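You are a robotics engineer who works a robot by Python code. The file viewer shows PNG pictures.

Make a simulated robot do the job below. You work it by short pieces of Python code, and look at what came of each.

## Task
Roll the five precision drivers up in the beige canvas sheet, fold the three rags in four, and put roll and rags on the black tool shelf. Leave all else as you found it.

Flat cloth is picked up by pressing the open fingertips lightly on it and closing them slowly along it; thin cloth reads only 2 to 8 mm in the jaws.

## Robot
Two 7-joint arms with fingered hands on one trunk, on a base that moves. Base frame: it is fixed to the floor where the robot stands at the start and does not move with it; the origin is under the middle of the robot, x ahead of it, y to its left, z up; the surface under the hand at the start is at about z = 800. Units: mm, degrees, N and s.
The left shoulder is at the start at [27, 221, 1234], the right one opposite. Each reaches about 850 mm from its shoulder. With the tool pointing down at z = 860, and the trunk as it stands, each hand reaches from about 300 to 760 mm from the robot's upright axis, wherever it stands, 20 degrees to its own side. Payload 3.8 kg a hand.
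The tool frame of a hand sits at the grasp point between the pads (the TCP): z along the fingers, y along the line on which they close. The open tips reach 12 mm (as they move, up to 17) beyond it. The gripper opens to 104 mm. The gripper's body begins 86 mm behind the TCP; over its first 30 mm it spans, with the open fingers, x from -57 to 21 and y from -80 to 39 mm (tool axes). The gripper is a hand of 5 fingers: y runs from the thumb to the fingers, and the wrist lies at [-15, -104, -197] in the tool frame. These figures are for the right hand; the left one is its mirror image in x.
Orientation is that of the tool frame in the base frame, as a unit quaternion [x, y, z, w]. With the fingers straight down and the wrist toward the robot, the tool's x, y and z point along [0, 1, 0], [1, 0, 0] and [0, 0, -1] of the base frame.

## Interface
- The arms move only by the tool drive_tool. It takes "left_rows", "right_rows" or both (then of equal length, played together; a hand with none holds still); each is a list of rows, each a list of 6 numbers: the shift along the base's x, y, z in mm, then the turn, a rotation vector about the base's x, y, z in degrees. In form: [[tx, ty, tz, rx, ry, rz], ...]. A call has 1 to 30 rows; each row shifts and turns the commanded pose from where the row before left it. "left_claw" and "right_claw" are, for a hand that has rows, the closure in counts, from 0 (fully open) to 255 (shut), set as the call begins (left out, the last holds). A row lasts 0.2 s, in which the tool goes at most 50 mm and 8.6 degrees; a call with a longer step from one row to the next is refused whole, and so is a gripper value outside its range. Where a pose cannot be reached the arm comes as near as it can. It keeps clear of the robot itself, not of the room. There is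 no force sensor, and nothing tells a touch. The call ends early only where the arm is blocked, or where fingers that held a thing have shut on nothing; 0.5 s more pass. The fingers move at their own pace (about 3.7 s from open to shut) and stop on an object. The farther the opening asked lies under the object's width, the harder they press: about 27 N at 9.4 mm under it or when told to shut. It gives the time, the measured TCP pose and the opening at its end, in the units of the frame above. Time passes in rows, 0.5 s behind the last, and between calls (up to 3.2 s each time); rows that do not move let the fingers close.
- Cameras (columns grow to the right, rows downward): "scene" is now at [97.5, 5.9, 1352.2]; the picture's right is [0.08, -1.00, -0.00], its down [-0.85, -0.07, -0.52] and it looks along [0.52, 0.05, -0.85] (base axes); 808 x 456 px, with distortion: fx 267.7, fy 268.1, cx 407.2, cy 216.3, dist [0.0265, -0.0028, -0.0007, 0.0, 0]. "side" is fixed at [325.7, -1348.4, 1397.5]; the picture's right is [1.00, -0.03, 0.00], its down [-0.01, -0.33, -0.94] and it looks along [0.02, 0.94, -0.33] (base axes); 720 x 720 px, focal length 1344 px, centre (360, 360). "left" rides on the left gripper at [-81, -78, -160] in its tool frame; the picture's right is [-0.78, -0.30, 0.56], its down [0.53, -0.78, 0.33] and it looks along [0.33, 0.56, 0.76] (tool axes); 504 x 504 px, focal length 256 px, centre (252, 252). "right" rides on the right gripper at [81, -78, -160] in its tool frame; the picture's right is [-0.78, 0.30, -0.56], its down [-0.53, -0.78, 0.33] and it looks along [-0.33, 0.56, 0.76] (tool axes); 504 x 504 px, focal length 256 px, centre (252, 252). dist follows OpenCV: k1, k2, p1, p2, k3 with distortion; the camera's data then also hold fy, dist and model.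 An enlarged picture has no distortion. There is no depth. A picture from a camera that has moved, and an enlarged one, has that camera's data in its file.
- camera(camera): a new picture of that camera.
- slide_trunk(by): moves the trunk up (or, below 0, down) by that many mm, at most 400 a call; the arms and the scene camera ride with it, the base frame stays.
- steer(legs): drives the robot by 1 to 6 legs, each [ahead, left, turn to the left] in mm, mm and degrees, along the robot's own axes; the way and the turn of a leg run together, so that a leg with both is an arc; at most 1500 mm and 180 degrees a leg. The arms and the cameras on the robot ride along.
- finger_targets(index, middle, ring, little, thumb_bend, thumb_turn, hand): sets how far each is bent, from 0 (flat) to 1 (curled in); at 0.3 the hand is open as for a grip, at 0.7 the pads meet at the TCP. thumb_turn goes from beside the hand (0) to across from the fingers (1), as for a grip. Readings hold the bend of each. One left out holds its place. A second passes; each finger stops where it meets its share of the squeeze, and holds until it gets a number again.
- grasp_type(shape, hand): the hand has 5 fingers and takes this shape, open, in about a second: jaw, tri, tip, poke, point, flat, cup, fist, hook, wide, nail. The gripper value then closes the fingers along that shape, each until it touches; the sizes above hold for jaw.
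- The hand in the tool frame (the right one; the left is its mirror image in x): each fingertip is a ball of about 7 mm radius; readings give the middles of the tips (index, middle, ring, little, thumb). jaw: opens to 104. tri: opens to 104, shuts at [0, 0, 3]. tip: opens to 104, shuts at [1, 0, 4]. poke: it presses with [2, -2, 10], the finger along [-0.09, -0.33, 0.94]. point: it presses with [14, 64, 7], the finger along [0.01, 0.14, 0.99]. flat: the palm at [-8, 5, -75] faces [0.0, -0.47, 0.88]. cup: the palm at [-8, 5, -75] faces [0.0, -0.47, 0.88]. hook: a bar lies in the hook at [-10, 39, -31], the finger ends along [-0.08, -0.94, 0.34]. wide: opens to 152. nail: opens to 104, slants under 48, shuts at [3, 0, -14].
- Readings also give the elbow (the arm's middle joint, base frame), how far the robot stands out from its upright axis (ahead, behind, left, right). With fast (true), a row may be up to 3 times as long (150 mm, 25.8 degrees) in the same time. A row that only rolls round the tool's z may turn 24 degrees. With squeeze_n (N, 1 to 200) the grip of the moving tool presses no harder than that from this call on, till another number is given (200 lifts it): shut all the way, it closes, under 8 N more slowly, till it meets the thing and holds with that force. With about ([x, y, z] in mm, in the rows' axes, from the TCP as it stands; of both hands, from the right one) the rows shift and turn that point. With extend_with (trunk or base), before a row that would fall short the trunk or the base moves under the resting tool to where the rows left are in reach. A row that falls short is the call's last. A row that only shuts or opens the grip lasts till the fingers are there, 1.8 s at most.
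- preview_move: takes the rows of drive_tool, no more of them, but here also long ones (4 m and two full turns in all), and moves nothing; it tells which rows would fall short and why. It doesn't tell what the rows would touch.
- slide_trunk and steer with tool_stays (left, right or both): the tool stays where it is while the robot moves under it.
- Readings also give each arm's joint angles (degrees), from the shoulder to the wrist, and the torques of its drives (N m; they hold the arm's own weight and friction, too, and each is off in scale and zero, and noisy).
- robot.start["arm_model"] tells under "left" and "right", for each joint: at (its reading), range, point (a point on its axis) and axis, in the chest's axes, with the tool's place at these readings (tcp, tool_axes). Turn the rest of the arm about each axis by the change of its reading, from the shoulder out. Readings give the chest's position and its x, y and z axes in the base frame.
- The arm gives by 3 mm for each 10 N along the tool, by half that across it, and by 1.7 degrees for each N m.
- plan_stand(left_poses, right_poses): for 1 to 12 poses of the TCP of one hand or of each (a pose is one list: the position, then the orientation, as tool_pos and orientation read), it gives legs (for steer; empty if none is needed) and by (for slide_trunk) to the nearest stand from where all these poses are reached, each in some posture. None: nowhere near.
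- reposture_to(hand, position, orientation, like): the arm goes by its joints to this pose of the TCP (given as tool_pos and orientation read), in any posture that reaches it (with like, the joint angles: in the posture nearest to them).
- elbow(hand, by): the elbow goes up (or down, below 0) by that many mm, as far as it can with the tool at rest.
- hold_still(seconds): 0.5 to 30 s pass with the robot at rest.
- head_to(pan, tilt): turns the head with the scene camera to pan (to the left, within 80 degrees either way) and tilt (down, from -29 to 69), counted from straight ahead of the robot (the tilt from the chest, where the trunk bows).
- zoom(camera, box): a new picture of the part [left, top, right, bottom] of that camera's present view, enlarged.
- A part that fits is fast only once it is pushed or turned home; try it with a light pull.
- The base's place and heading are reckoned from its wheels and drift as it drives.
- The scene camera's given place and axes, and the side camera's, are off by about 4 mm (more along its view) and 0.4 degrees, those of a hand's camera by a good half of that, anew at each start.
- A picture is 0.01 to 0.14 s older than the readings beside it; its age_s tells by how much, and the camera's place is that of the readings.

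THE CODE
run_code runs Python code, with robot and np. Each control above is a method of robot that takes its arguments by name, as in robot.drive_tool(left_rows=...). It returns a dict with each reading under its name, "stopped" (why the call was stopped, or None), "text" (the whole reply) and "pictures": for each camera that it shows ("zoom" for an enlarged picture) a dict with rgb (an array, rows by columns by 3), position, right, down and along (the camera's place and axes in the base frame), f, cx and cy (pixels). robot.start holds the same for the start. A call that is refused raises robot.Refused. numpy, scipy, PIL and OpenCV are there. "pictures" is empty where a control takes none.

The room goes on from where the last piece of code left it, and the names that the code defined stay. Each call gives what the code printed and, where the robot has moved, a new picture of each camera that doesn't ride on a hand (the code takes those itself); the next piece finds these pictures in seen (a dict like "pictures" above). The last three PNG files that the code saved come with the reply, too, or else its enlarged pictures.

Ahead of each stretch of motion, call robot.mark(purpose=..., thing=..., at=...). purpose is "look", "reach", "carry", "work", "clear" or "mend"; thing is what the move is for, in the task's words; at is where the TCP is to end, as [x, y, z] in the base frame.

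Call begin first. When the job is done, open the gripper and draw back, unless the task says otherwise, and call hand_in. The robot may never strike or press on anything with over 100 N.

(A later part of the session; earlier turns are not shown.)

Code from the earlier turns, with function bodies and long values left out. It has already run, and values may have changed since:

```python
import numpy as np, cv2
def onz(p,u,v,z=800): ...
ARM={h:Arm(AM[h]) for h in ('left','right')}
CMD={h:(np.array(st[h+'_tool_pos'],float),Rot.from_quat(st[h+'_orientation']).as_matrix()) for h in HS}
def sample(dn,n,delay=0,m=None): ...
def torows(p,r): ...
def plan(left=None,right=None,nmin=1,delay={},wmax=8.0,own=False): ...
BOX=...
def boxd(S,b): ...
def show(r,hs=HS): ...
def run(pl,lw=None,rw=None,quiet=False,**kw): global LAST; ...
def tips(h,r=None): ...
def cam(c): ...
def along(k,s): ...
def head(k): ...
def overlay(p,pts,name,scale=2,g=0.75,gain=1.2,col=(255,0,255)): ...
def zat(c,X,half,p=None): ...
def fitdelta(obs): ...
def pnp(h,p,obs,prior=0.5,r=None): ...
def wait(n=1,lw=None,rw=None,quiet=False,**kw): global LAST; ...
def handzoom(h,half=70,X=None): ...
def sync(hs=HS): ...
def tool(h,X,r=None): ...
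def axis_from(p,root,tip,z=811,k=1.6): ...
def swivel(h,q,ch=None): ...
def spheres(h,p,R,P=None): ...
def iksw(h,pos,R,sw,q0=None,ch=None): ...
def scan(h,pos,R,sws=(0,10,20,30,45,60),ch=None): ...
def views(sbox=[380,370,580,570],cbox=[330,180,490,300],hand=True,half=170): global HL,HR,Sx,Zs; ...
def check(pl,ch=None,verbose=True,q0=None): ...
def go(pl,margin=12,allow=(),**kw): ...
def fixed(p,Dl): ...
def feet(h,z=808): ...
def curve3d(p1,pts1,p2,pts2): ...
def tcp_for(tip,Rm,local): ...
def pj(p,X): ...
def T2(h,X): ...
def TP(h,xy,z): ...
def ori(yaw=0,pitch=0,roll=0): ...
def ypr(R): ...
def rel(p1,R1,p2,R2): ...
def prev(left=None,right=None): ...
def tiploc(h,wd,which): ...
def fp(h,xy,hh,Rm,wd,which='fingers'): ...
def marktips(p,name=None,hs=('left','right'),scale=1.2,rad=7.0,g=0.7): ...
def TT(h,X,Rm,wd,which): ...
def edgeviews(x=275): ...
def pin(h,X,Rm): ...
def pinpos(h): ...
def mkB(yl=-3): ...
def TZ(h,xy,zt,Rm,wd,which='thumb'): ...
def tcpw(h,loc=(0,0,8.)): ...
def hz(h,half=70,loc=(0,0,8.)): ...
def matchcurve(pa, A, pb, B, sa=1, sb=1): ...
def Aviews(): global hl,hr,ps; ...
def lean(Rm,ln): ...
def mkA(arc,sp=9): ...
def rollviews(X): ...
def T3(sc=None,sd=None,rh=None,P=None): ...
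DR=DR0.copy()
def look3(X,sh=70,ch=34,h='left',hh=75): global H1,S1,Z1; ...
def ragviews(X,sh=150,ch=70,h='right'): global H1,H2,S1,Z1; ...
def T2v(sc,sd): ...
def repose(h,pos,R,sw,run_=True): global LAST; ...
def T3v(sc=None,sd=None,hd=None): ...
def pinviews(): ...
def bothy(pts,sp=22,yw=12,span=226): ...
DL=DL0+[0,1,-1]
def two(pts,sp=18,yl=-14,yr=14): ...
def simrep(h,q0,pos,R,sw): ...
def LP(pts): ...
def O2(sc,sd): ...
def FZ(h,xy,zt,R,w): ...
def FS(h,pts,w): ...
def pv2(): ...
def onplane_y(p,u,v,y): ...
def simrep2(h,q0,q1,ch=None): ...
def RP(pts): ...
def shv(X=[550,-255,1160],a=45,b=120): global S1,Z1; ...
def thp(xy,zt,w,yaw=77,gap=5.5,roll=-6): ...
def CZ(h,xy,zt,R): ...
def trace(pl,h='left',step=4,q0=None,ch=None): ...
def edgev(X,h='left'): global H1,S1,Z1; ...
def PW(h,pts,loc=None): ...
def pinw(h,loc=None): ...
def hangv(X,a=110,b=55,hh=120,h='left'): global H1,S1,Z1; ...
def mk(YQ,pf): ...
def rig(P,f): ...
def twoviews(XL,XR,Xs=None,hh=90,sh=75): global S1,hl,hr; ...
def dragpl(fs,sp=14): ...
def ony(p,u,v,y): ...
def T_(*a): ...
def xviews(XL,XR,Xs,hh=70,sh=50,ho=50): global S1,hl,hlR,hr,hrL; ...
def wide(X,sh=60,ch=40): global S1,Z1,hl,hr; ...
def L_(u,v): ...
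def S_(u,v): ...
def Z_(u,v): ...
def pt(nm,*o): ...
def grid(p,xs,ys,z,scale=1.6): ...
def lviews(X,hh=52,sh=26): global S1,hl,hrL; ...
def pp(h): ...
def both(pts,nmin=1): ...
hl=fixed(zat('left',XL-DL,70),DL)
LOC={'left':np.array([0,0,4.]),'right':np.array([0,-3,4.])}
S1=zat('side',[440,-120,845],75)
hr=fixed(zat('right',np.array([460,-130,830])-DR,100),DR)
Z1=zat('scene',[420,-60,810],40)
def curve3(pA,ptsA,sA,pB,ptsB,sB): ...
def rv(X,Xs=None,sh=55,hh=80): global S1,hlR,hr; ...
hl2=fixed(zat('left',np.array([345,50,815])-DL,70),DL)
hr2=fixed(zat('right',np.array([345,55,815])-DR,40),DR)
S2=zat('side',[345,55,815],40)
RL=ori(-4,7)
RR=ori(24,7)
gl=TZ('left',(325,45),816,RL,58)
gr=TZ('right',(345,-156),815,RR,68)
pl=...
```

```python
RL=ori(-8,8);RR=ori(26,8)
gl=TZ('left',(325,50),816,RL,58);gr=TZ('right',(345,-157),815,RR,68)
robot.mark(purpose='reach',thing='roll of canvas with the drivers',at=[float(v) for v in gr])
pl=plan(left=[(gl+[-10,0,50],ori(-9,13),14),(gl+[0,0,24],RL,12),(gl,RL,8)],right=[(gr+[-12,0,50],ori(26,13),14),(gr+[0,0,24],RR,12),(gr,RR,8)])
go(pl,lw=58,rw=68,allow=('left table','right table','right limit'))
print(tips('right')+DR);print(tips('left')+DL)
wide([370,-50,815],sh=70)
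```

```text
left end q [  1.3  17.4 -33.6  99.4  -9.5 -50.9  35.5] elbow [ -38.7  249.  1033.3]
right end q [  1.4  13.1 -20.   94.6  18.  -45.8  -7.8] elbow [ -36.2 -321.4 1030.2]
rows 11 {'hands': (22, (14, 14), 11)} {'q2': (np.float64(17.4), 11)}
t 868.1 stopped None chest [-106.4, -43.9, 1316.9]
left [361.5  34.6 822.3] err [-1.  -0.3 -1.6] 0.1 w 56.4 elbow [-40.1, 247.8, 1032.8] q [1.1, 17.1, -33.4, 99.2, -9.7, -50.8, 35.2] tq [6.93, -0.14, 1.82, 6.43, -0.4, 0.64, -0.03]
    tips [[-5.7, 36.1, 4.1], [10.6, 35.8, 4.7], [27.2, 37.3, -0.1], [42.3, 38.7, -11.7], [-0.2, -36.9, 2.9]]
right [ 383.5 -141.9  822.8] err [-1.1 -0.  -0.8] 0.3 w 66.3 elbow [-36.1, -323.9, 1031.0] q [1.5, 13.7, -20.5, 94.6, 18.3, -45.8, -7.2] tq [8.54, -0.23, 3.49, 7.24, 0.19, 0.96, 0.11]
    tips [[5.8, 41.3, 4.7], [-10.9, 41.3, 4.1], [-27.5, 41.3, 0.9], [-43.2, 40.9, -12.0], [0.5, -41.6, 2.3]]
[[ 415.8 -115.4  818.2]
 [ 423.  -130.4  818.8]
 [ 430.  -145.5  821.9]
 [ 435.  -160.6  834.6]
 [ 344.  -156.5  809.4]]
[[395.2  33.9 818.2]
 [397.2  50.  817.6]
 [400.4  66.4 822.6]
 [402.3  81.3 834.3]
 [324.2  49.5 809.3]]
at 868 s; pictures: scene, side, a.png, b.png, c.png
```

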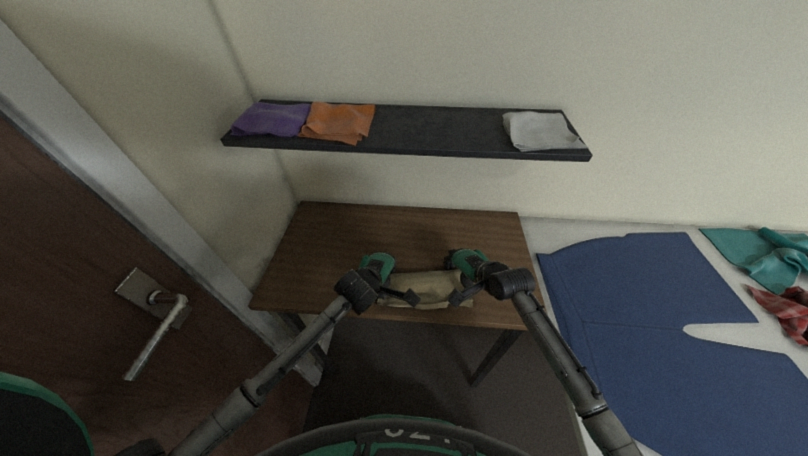

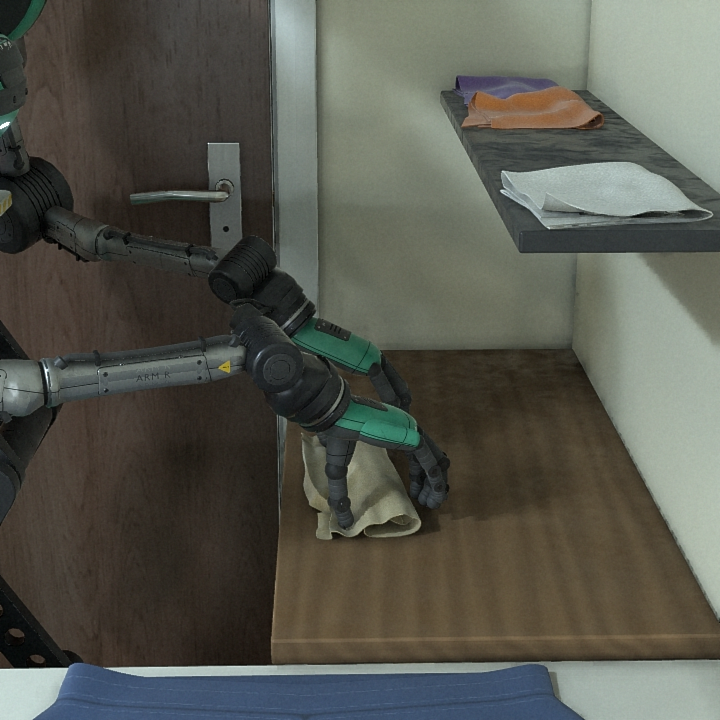

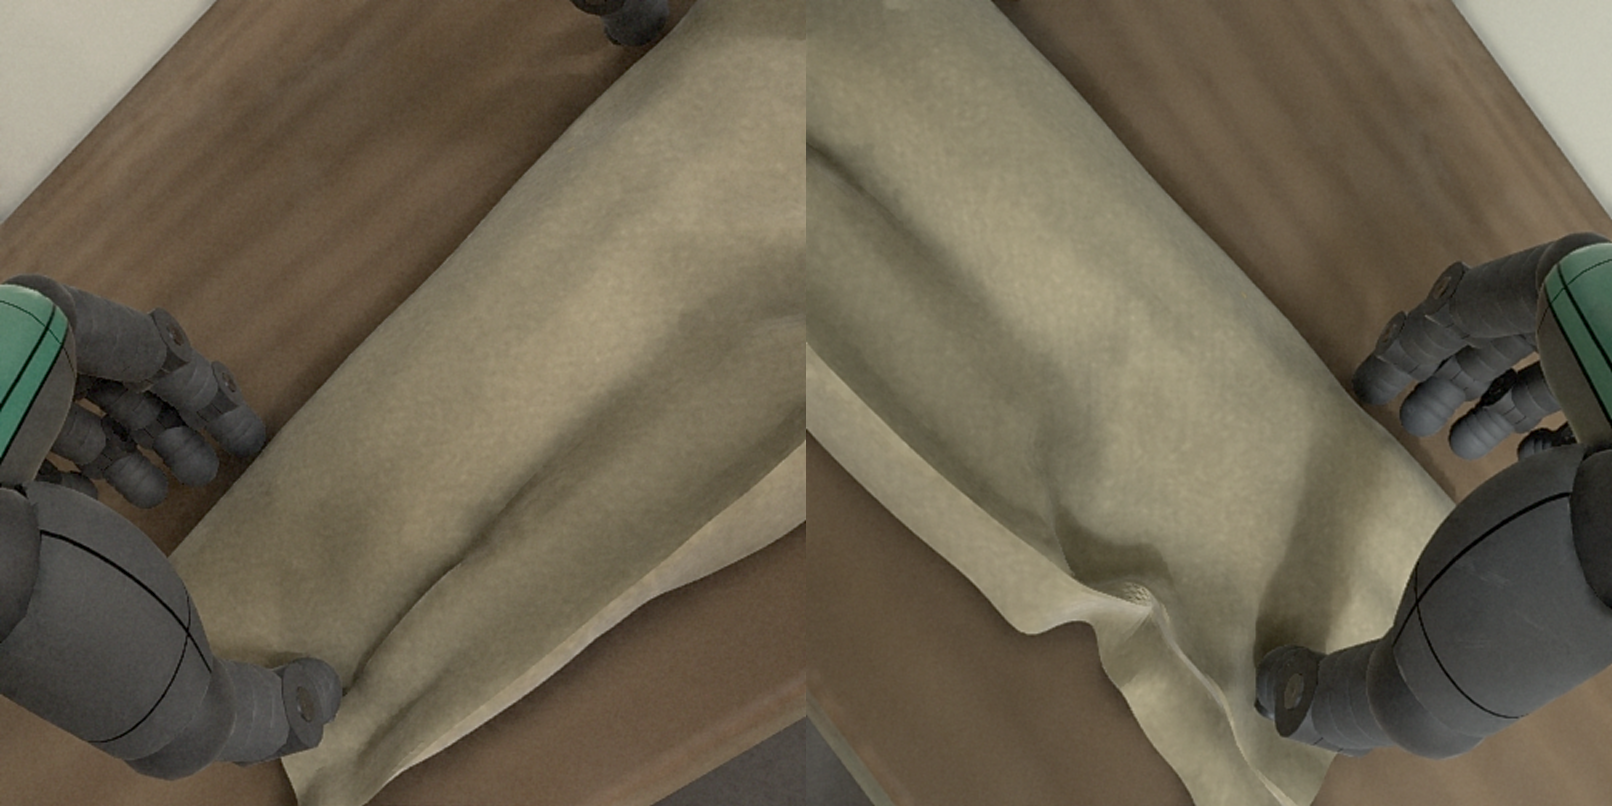

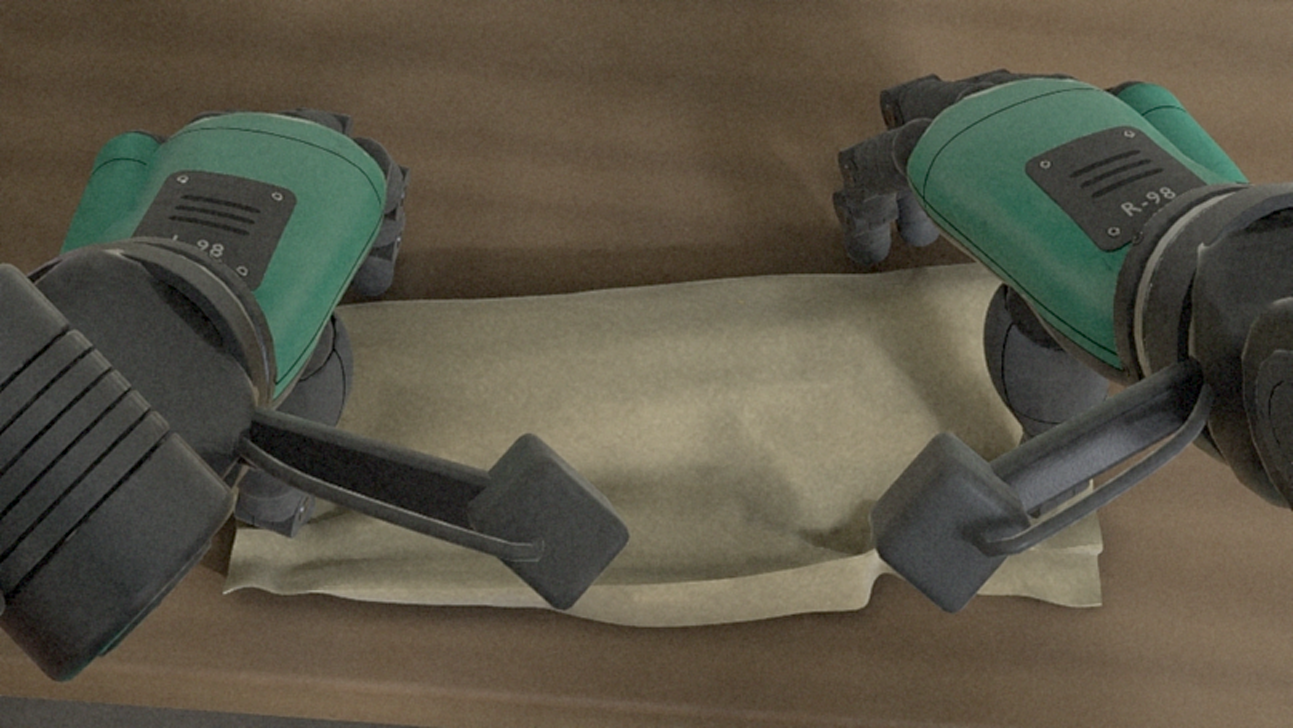

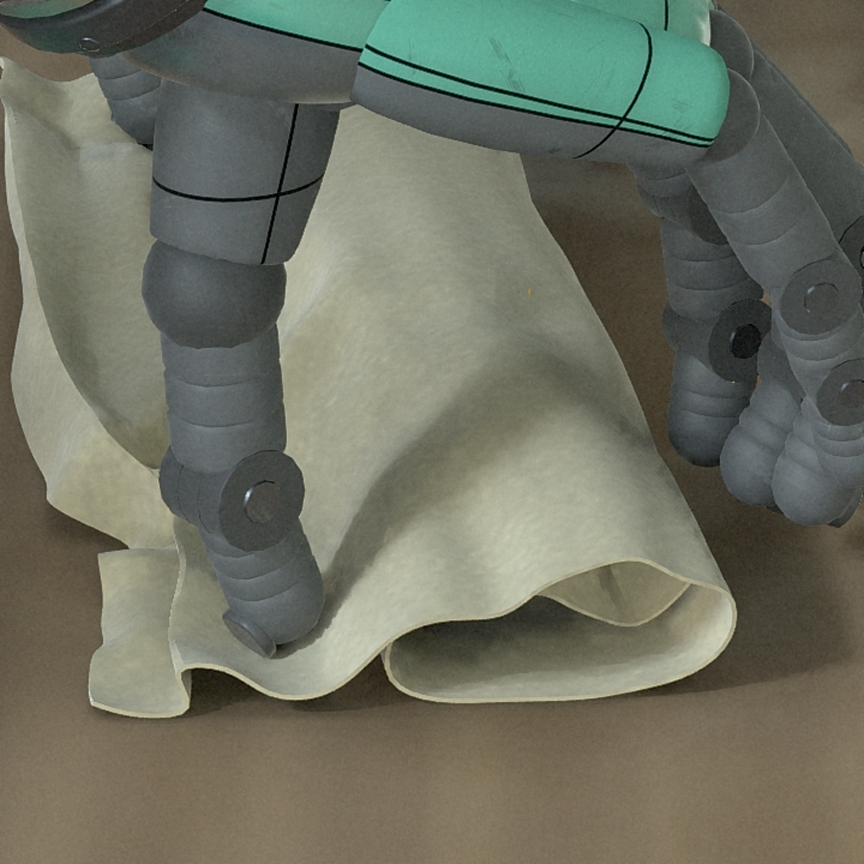

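```python
RL=ori(-8,5);RR=ori(26,5)
cl=np.array(CMD['left'][0]);cr=np.array(CMD['right'][0])
gl2=TZ('left',(340,48),816,RL,24);gr2=TZ('right',(363,-149),815.5,RR,26)
print(gl2-cl,gr2-cr)
pl=plan(left=[(gl2,RL,2)],right=[(gr2,RR,2)],nmin=7)
go(pl,lw=24,rw=26,squeeze_n=12,allow=('left table','right table','right limit'))
print(tips('right')+DR);print(tips('left')+DL)
wide([370,-50,815],sh=70)
```

```text
[-1.4  0.3 -3.4] [-0.4 -1.  -3.5]
left end q [  2.7  16.9 -33.5  98.4  -6.6 -53.7  33.6] elbow [ -31.8  246.5 1033.4]
right end q [  3.2  13.1 -20.9  93.3  17.5 -49.1  -6.6] elbow [ -27.2 -320.9 1031.2]
rows 7 {'hands': (18, (14, 14), 6)} {'q2': (np.float64(16.9), 6)}
t 870.0 stopped None chest [-106.4, -43.8, 1316.9]
left [360.7  35.2 818.5] err [-0.4 -0.  -2. ] 0.1 w 16.3 elbow [-32.1, 246.0, 1032.9] q [2.7, 16.9, -33.5, 98.2, -6.7, -53.4, 33.6] tq [7.66, -0.36, 1.72, 6.53, -0.34, 0.49, -0.03]
    tips [[-5.5, 13.2, 2.8], [11.1, 15.5, 4.0], [27.0, 11.3, 2.0], [42.9, 12.6, -12.3], [0.7, -13.3, 1.9]]
right [ 383.1 -142.9  819.6] err [-1.1 -0.  -0.5] 0.3 w 20.2 elbow [-28.8, -321.0, 1031.0] q [2.9, 13.2, -20.9, 93.6, 17.4, -48.8, -6.7] tq [8.7, 0.37, 3.31, 7.55, 0.22, 1.0, -0.02]
    tips [[7.0, 13.5, 3.0], [-11.0, 15.5, 3.5], [-27.8, 11.8, 1.1], [-42.8, 13.6, -12.2], [0.0, -14.4, 2.0]]
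[[ 389.8 -127.6  812.3]
 [ 399.6 -142.9  812. ]
 [ 403.5 -159.7  814.1]
 [ 410.6 -172.8  827.6]
 [ 367.9 -146.1  810.8]]
[[371.7  37.9 811.9]
 [376.4  54.  810.9]
 [374.3  70.3 812.5]
 [376.6  86.  826.9]
 [346.3  47.7 810.4]]
at 870 s; pictures: scene, side, a.png, b.png, c.png
```

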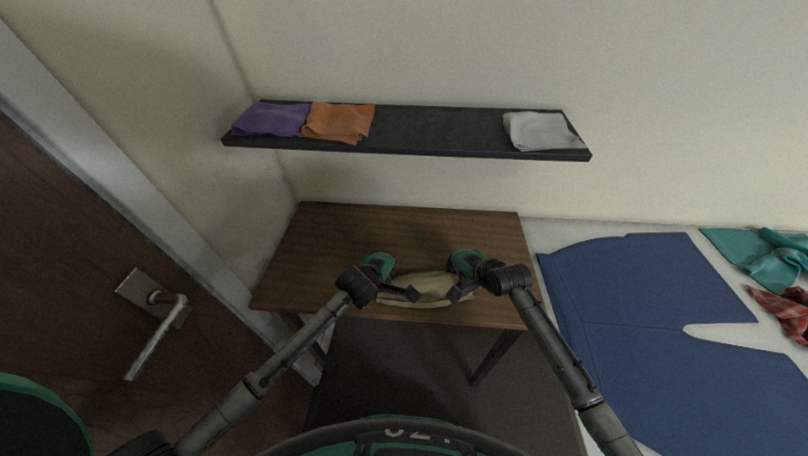

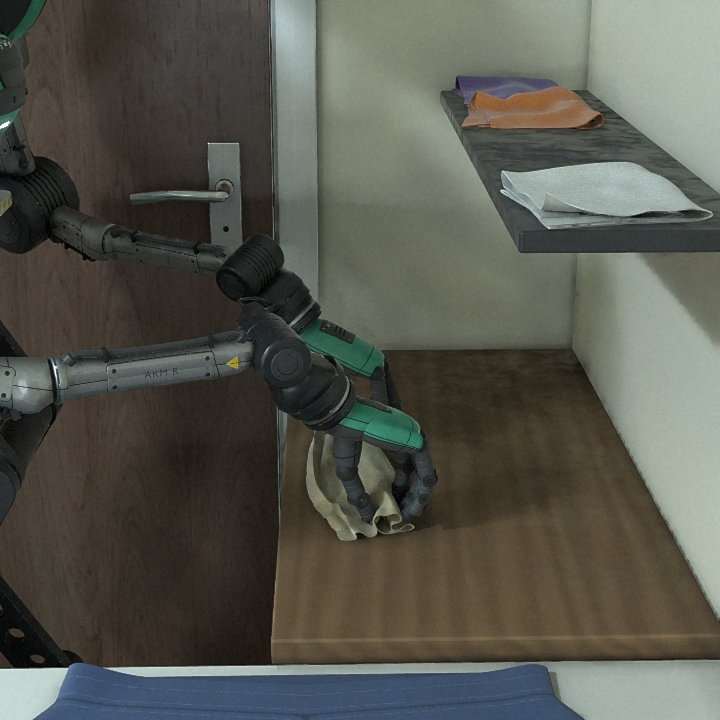

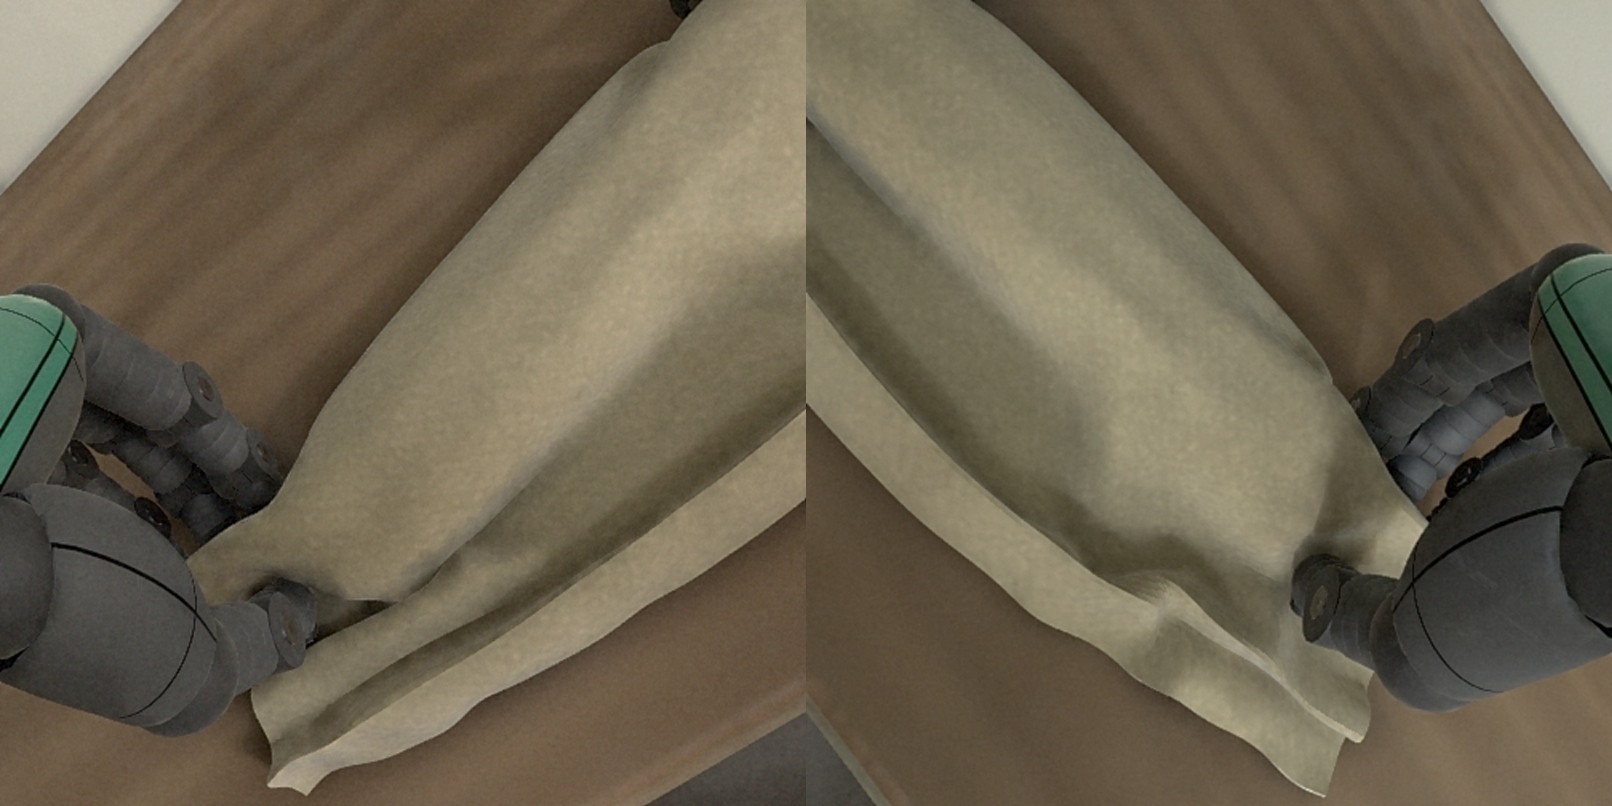

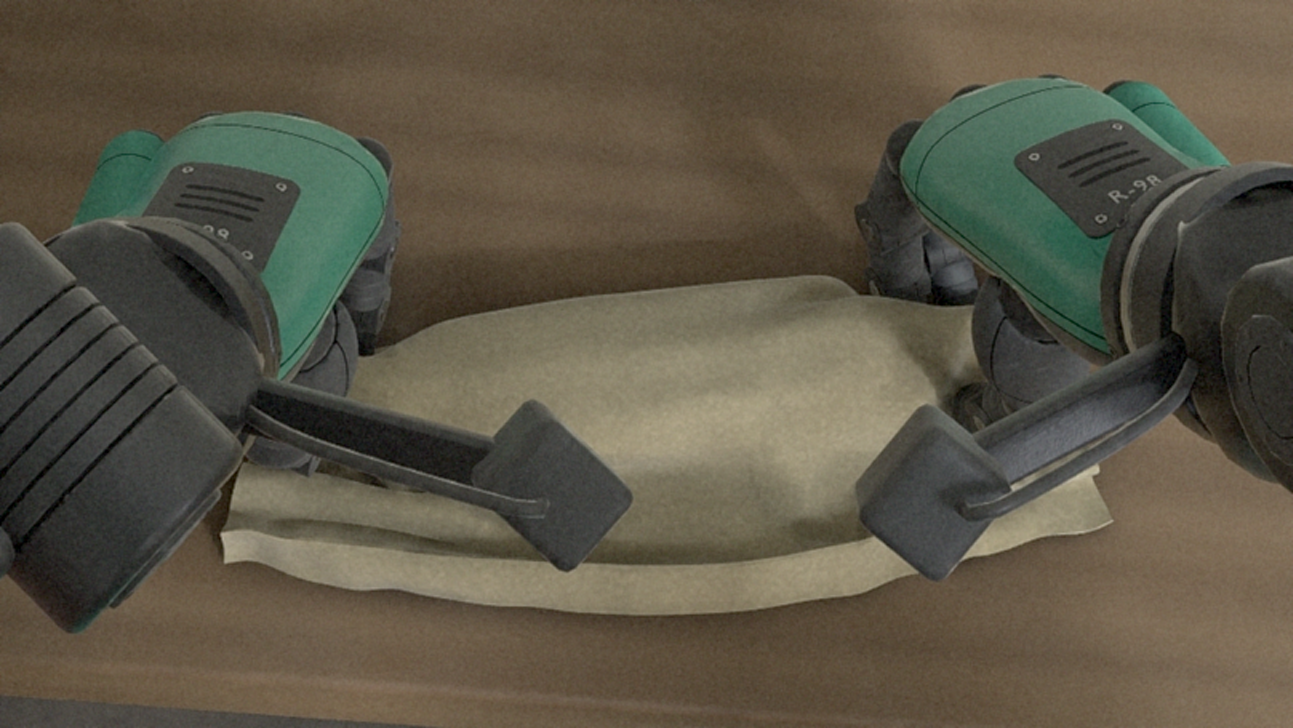

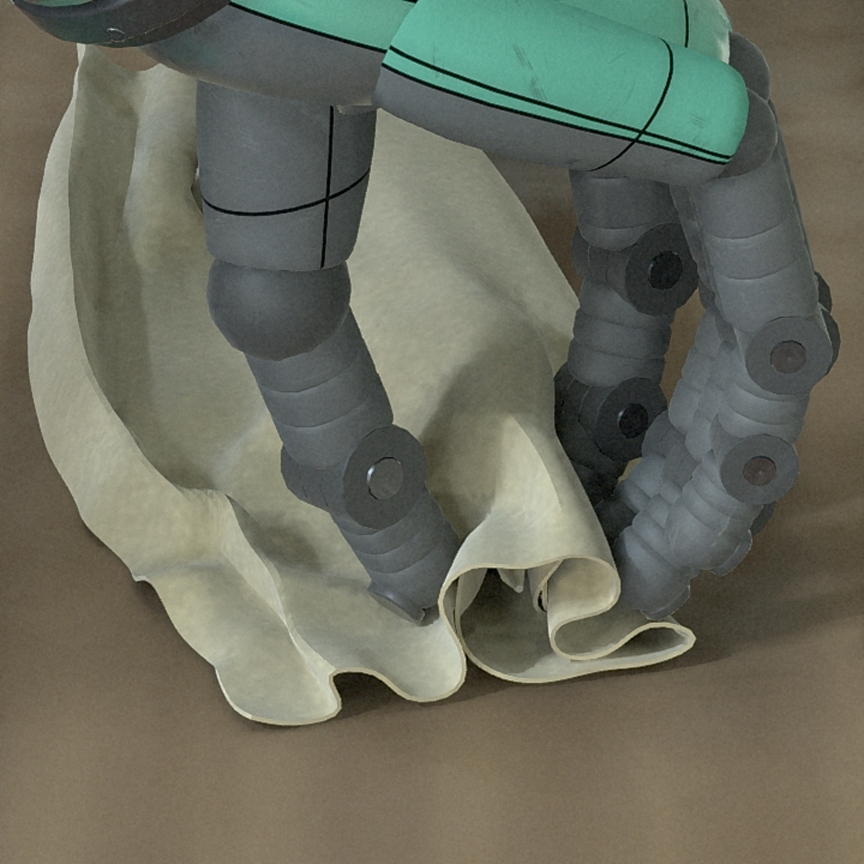

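```python
wait(4,lw=0,rw=0,squeeze_n=14)
print(tips('right')+DR);print(tips('left')+DL)
LOC['left']=np.array([0,0,3.]);LOC['right']=np.array([0,0,3.])
print(pp('left'),pp('right'))
wide([370,-50,815],sh=70)
```

```text
t 871.9 stopped None chest [-106.5, -43.9, 1316.9]
left [360.6  34.8 818.9] err [-0.5 -0.4 -1.6] 0.2 w 8.2 elbow [-32.1, 246.0, 1032.9] q [2.7, 16.8, -33.6, 98.2, -6.7, -53.4, 33.6] tq [6.8, 0.44, 1.91, 6.58, -0.29, 0.36, -0.11]
    tips [[-6.0, 10.7, 4.1], [11.0, 9.0, 2.3], [27.4, 5.8, 0.8], [42.8, 8.3, -12.1], [-0.6, -4.9, 1.0]]
right [ 383.2 -143.2  820.1] err [-1.  -0.3 -0. ] 0.3 w 6.9 elbow [-29.0, -321.9, 1031.0] q [2.9, 13.2, -20.9, 93.6, 17.4, -48.8, -6.7] tq [8.43, 0.1, 2.72, 6.71, 0.2, 0.71, 0.0]
    tips [[7.2, 8.9, 4.1], [-10.8, 9.4, 3.2], [-26.6, 5.8, 1.1], [-42.2, 6.0, -12.7], [1.4, -5.7, 0.5]]
[[ 385.8 -129.7  811.3]
 [ 394.1 -145.7  812.3]
 [ 397.7 -161.5  814.1]
 [ 403.6 -176.   827.9]
 [ 375.  -141.4  813.6]]
[[369.2  37.3 810.8]
 [369.7  54.4 812.4]
 [368.8  71.1 813.6]
 [372.3  86.2 826.7]
 [354.3  44.9 812.5]]
[359.8  45.2 812.6] [ 381.9 -139.8  811.6]
at 872 s; pictures: scene, side, a.png, b.png, c.png
```

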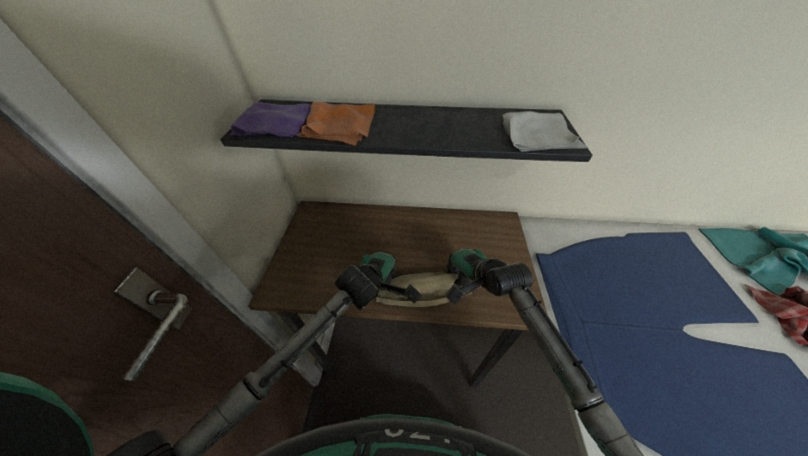

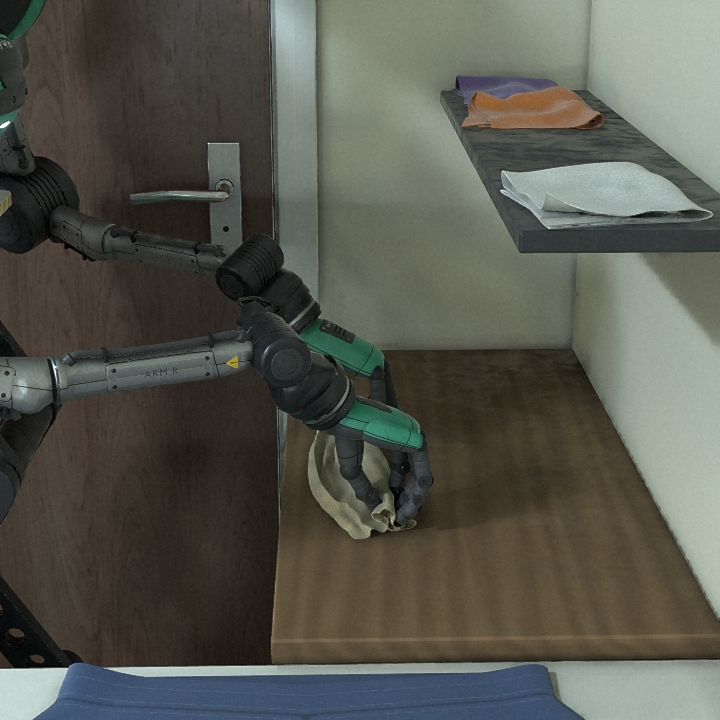

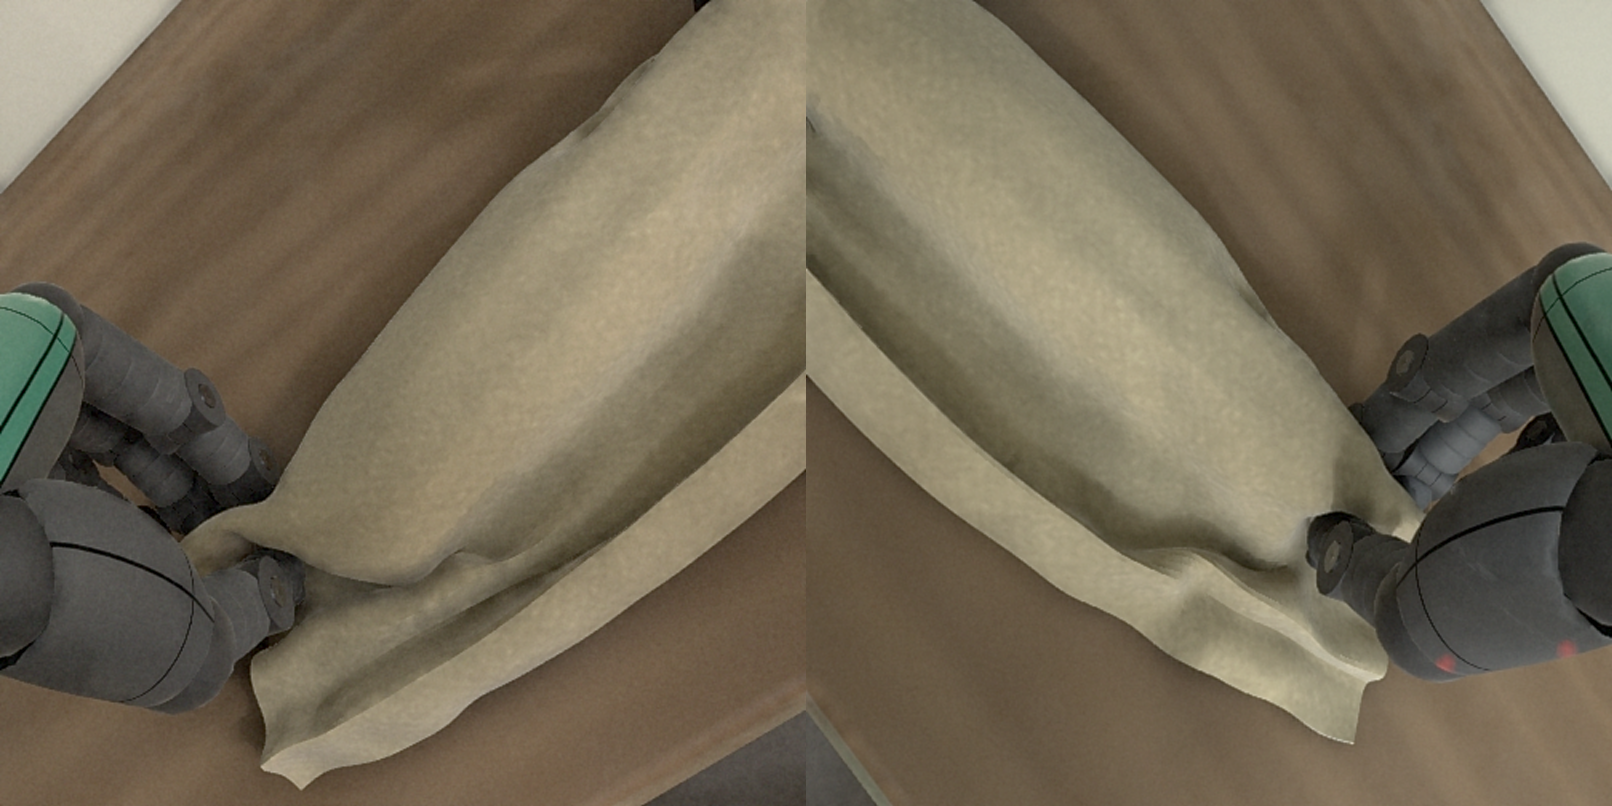

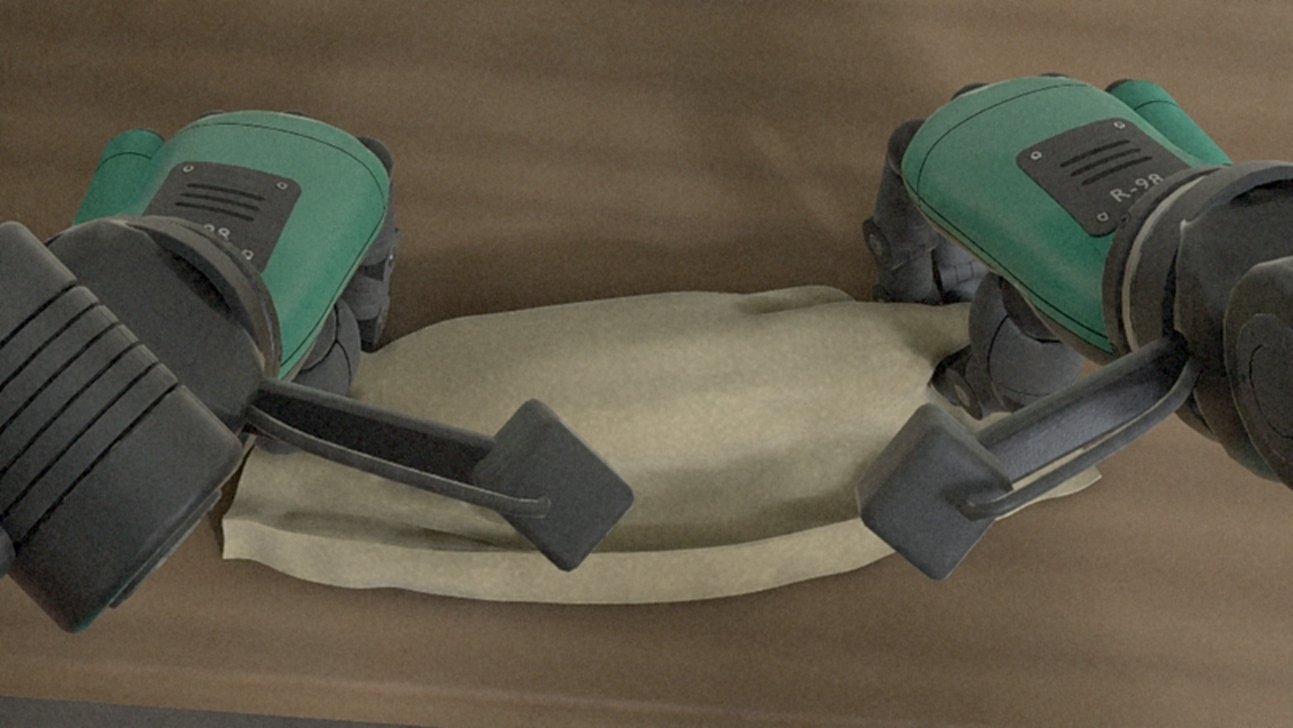

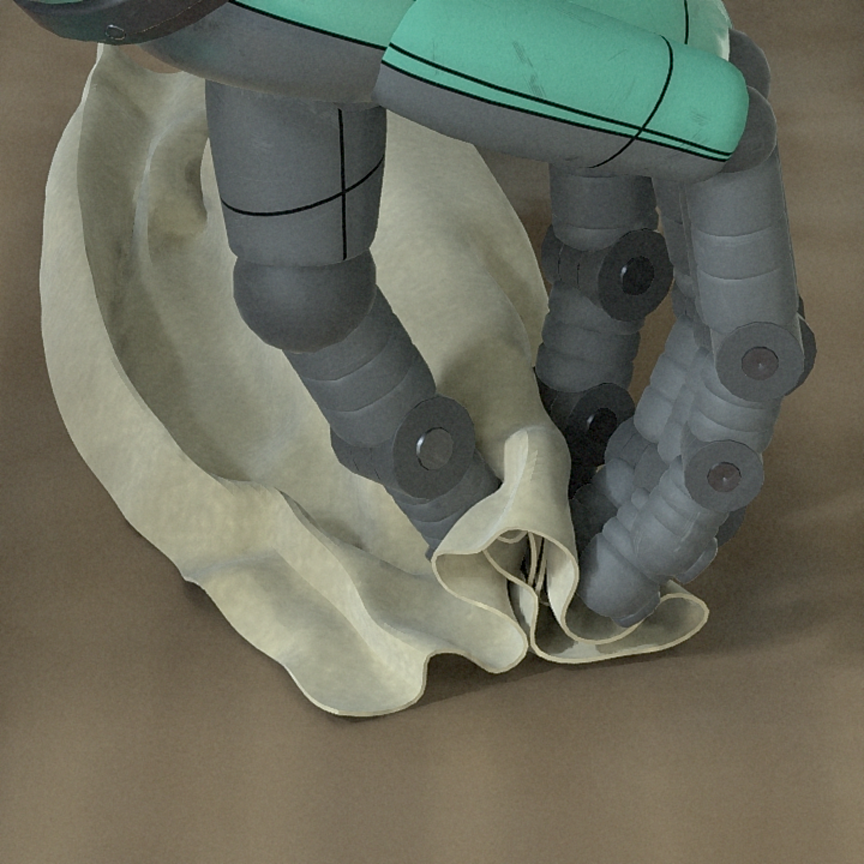

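```python
robot.mark(purpose='carry',thing='roll of canvas with the drivers',at=[372,-148,895])
pl=both([((361,44,835),(381,-140,834),8,8,-8,26,8),((366,40,888),(376,-145,887),20,20,-11,22,14)])
go(pl,allow=('left table','right table','right limit'))
wide([370,-50,870],sh=70)
```

```text
left end q [ -3.5  20.9 -31.9 111.8 -14.8 -46.3  36.4] elbow [ -62.1  266.5 1037. ]
right end q [ -7.9  14.3 -15.9 110.2  14.3 -40.6  -3.6] elbow [ -82.1 -329.3 1030.6]
rows 8 {'hands': (18, (14, 14), 0)} {'q2': (np.float64(16.9), 0)}
t 874.2 stopped None chest [-106.4, -43.8, 1316.9]
left [366.3  29.9 893.9] err [-0.2 -0.3 -1.9] 0.2 w 6.5 elbow [-61.0, 268.1, 1038.1] q [-3.2, 21.2, -32.4, 111.5, -14.9, -46.3, 37.0] tq [6.73, 0.5, 2.3, 7.26, -0.44, 0.84, -0.02]
    tips [[-6.0, 10.7, 4.1], [11.0, 9.0, 2.3], [26.6, 4.8, 1.5], [43.1, 7.5, -11.6], [-2.1, -5.0, 0.8]]
right [ 376.9 -148.9  894.4] err [-0.6 -0.5 -0.9] 0.1 w 3.9 elbow [-83.1, -331.0, 1031.0] q [-8.1, 14.7, -16.0, 110.3, 14.2, -40.3, -3.1] tq [8.11, 1.13, 2.99, 7.9, 0.2, 1.15, -0.01]
    tips [[4.9, 8.9, 3.7], [-11.6, 8.0, 3.0], [-26.8, 3.3, 0.5], [-42.9, 4.9, -11.8], [0.7, -4.6, 0.5]]
at 876 s; pictures: scene, side, a.png, b.png, c.png
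```

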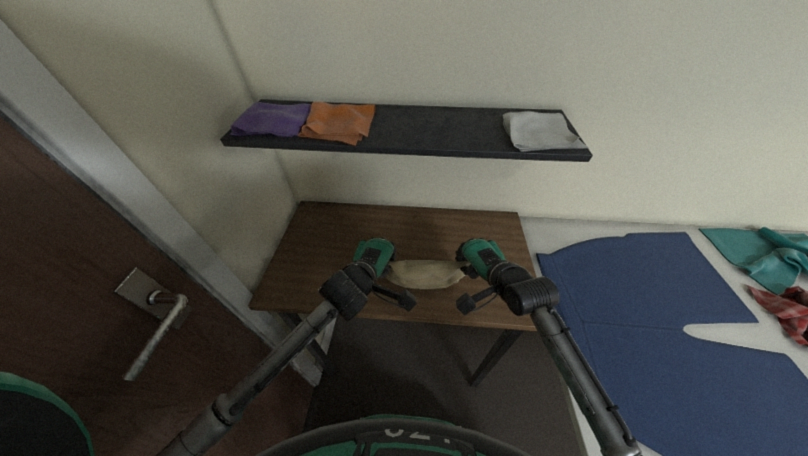

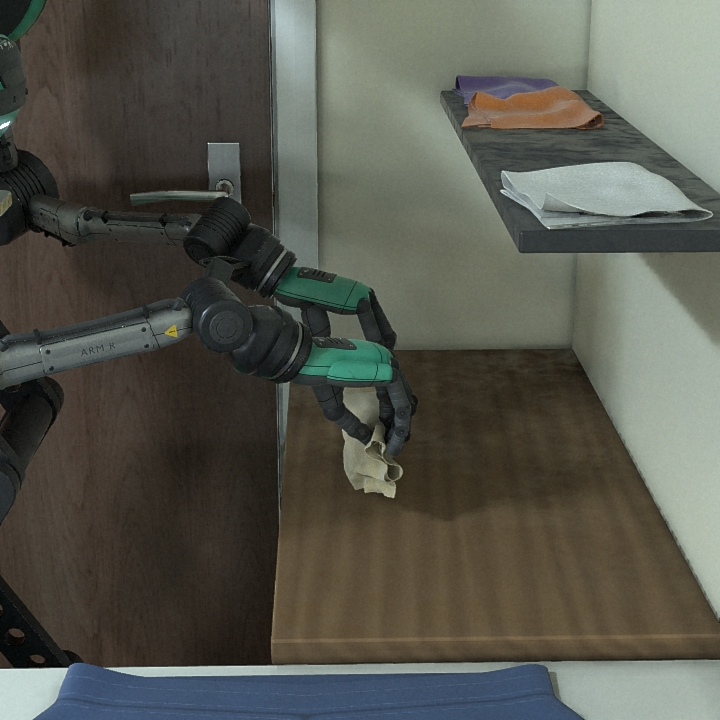

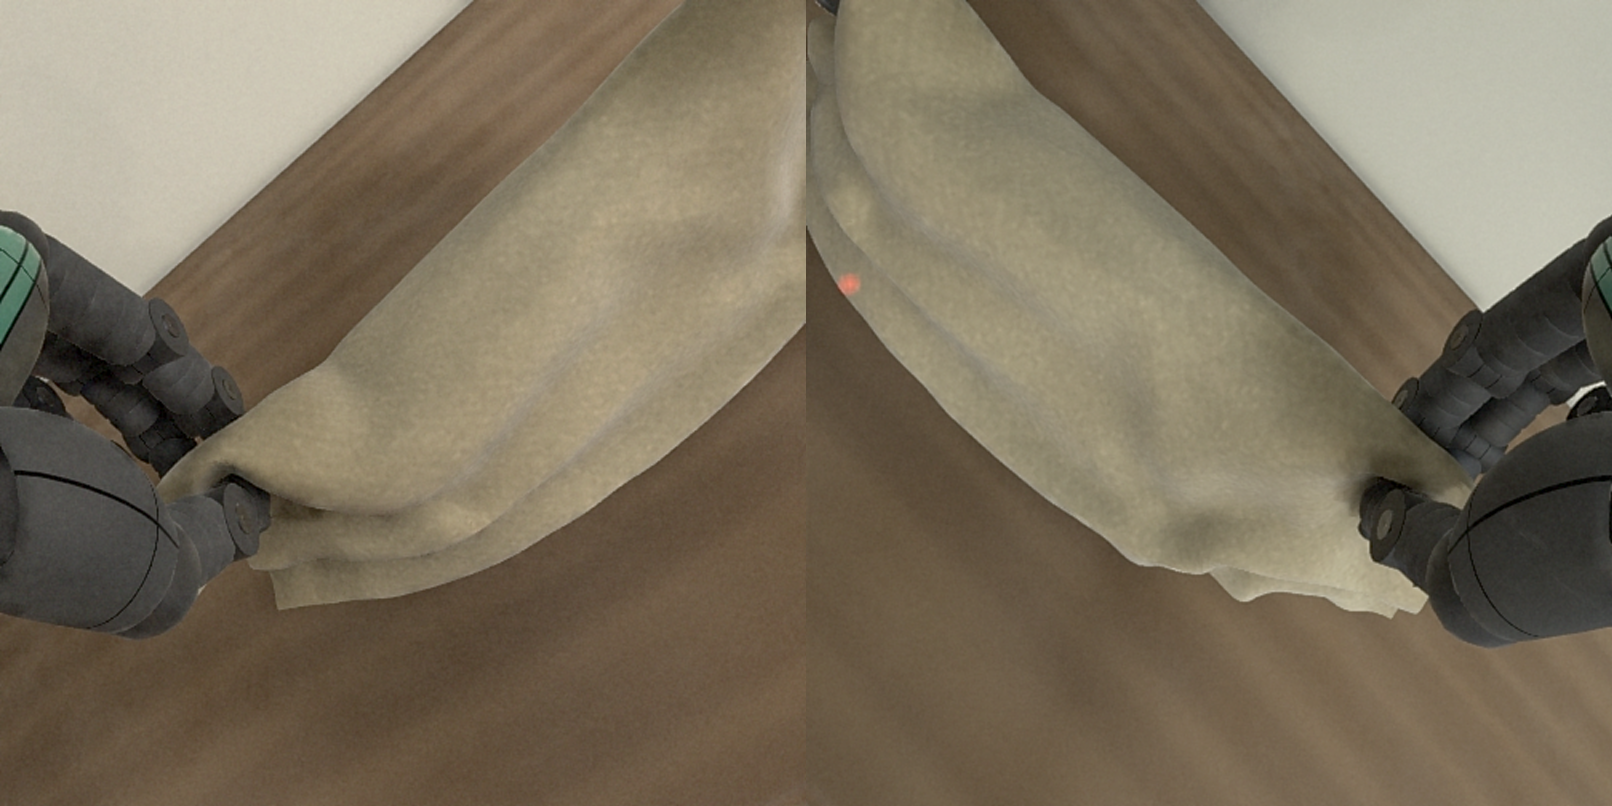

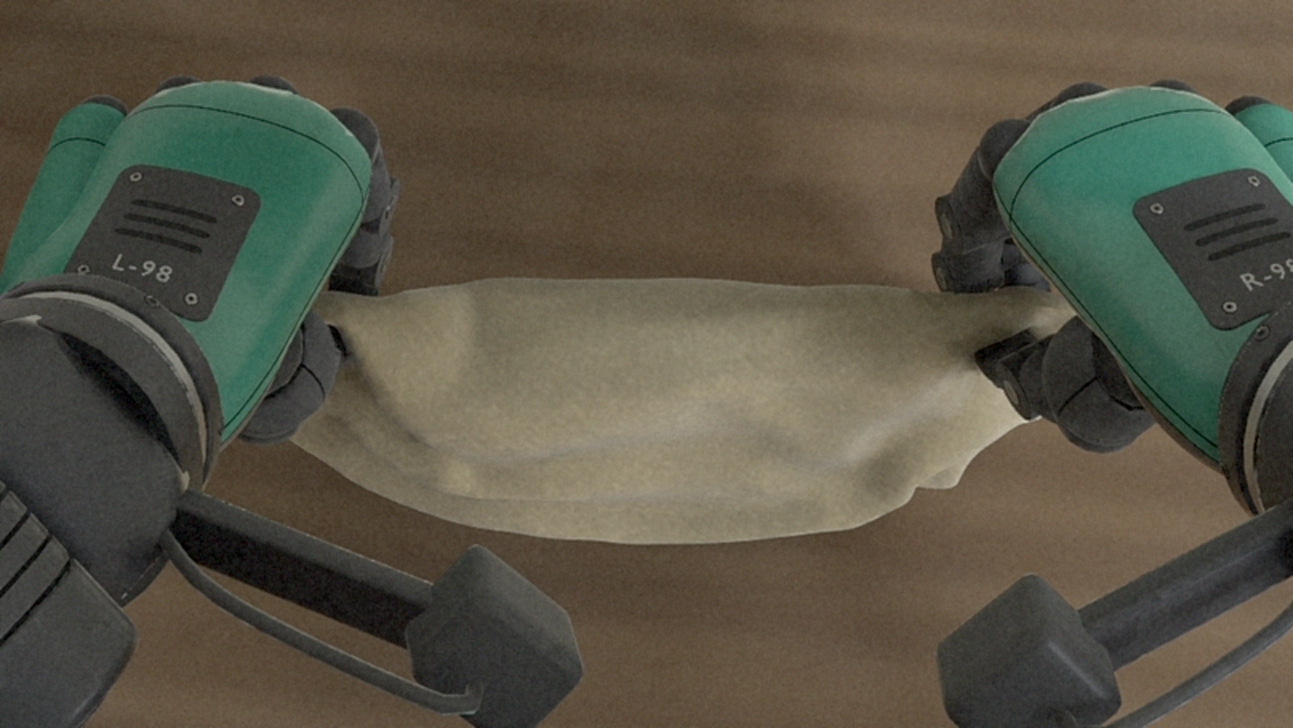

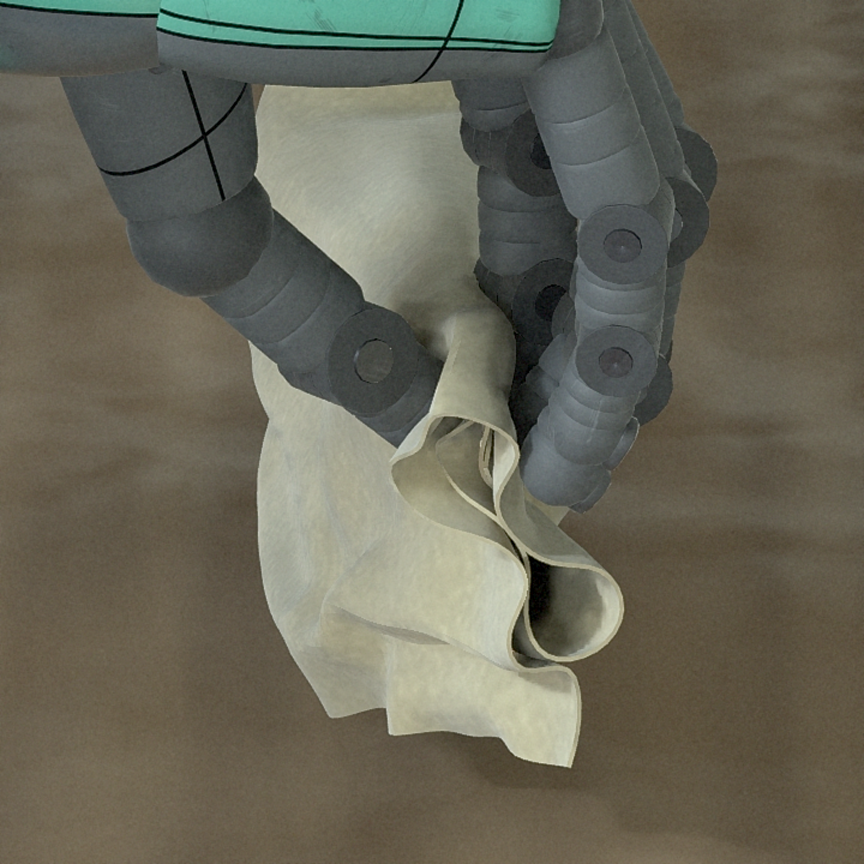

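```python
pts=[((385,38,1000),(388,-147,1000),28,28,-11,20,40),((400,36,1130),(400,-149,1130),36,36,-10,18,40),((430,35,1222),(430,-150,1222),40,40,-10,17,36),((520,35,1232),(520,-150,1232),40,40,-10,17,32),((590,35,1222),(590,-150,1222),40,40,-10,17,22)]
pl=both(pts); r=check(pl); trace(pl,'left',2); trace(pl,'right',3)
```

```text
left end q [ 44.5   9.1 -24.6  94.3   3.1 -56.5  21.4] elbow [ 154.   211.  1125.5]
right end q [ 41.    5.6 -10.7  94.3  17.6 -55.6  -1.8] elbow [ 143.3 -288.4 1113. ]
rows 16 {'hands': (37, (14, 14), 0), 'left lever': (28, 16, 7), 'right shelf': (45, 2, 6)} {'q2': (np.float64(9.1), 16)}
0 [366.  30. 896.] E [ -61.  268. 1038.] q [ -3.  21. -32. 112. -15. -46.  37.] sw 22
2 [377.  29. 954.] E [ -53.  273. 1039.] q [ -2.  22. -31. 119. -14. -50.  36.] sw 22
4 [ 388.   28. 1033.] E [ -34.  273. 1041.] q [  2.  22. -30. 127. -12. -56.  33.] sw 23
6 [ 396.   27. 1112.] E [  -4.  265. 1044.] q [  8.  20. -29. 133. -10. -64.  31.] sw 23
8 [ 409.   26. 1185.] E [  43.  251. 1054.] q [ 18.  17. -28. 134.  -6. -72.  28.] sw 23
10 [ 448.   25. 1234.] E [  91.  236. 1076.] q [ 29.  14. -26. 127.  -2. -73.  25.] sw 23
12 [ 512.   25. 1239.] E [ 123.  225. 1097.] q [ 36.  12. -25. 114.   1. -67.  23.] sw 23
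14 [ 558.   25. 1236.] E [ 142.  217. 1114.] q [ 41.  10. -25. 103.   2. -61.  22.] sw 23
16 [ 590.   25. 1229.] E [ 154.  211. 1126.] q [ 45.   9. -25.  94.   3. -56.  21.] sw 23
0 [ 378. -148.  895.] E [ -82. -331. 1031.] q [ -8.  15. -16. 110.  14. -41.  -3.] sw 16
3 [ 388. -150.  994.] E [ -78. -329. 1030.] q [ -7.  14. -13. 123.  13. -47.  -1.] sw 14
6 [ 398. -152. 1113.] E [ -40. -319. 1029.] q [  0.  12. -11. 133.  12. -58.   2.] sw 12
9 [ 421. -153. 1220.] E [  42. -306. 1047.] q [ 17.   9. -10. 134.  13. -71.   5.] sw 12
12 [ 513. -154. 1240.] E [ 106. -296. 1082.] q [ 32.   7. -10. 114.  15. -65.   2.] sw 11
15 [ 580. -154. 1232.] E [ 139. -289. 1109.] q [ 40.   6. -11.  97.  17. -57.  -1.] sw 11
16 [ 591. -154. 1230.] E [ 143. -288. 1113.] q [ 41.   6. -11.  94.  18. -56.  -2.] sw 11
at 876 s; pictures: none, as the robot has not moved
```

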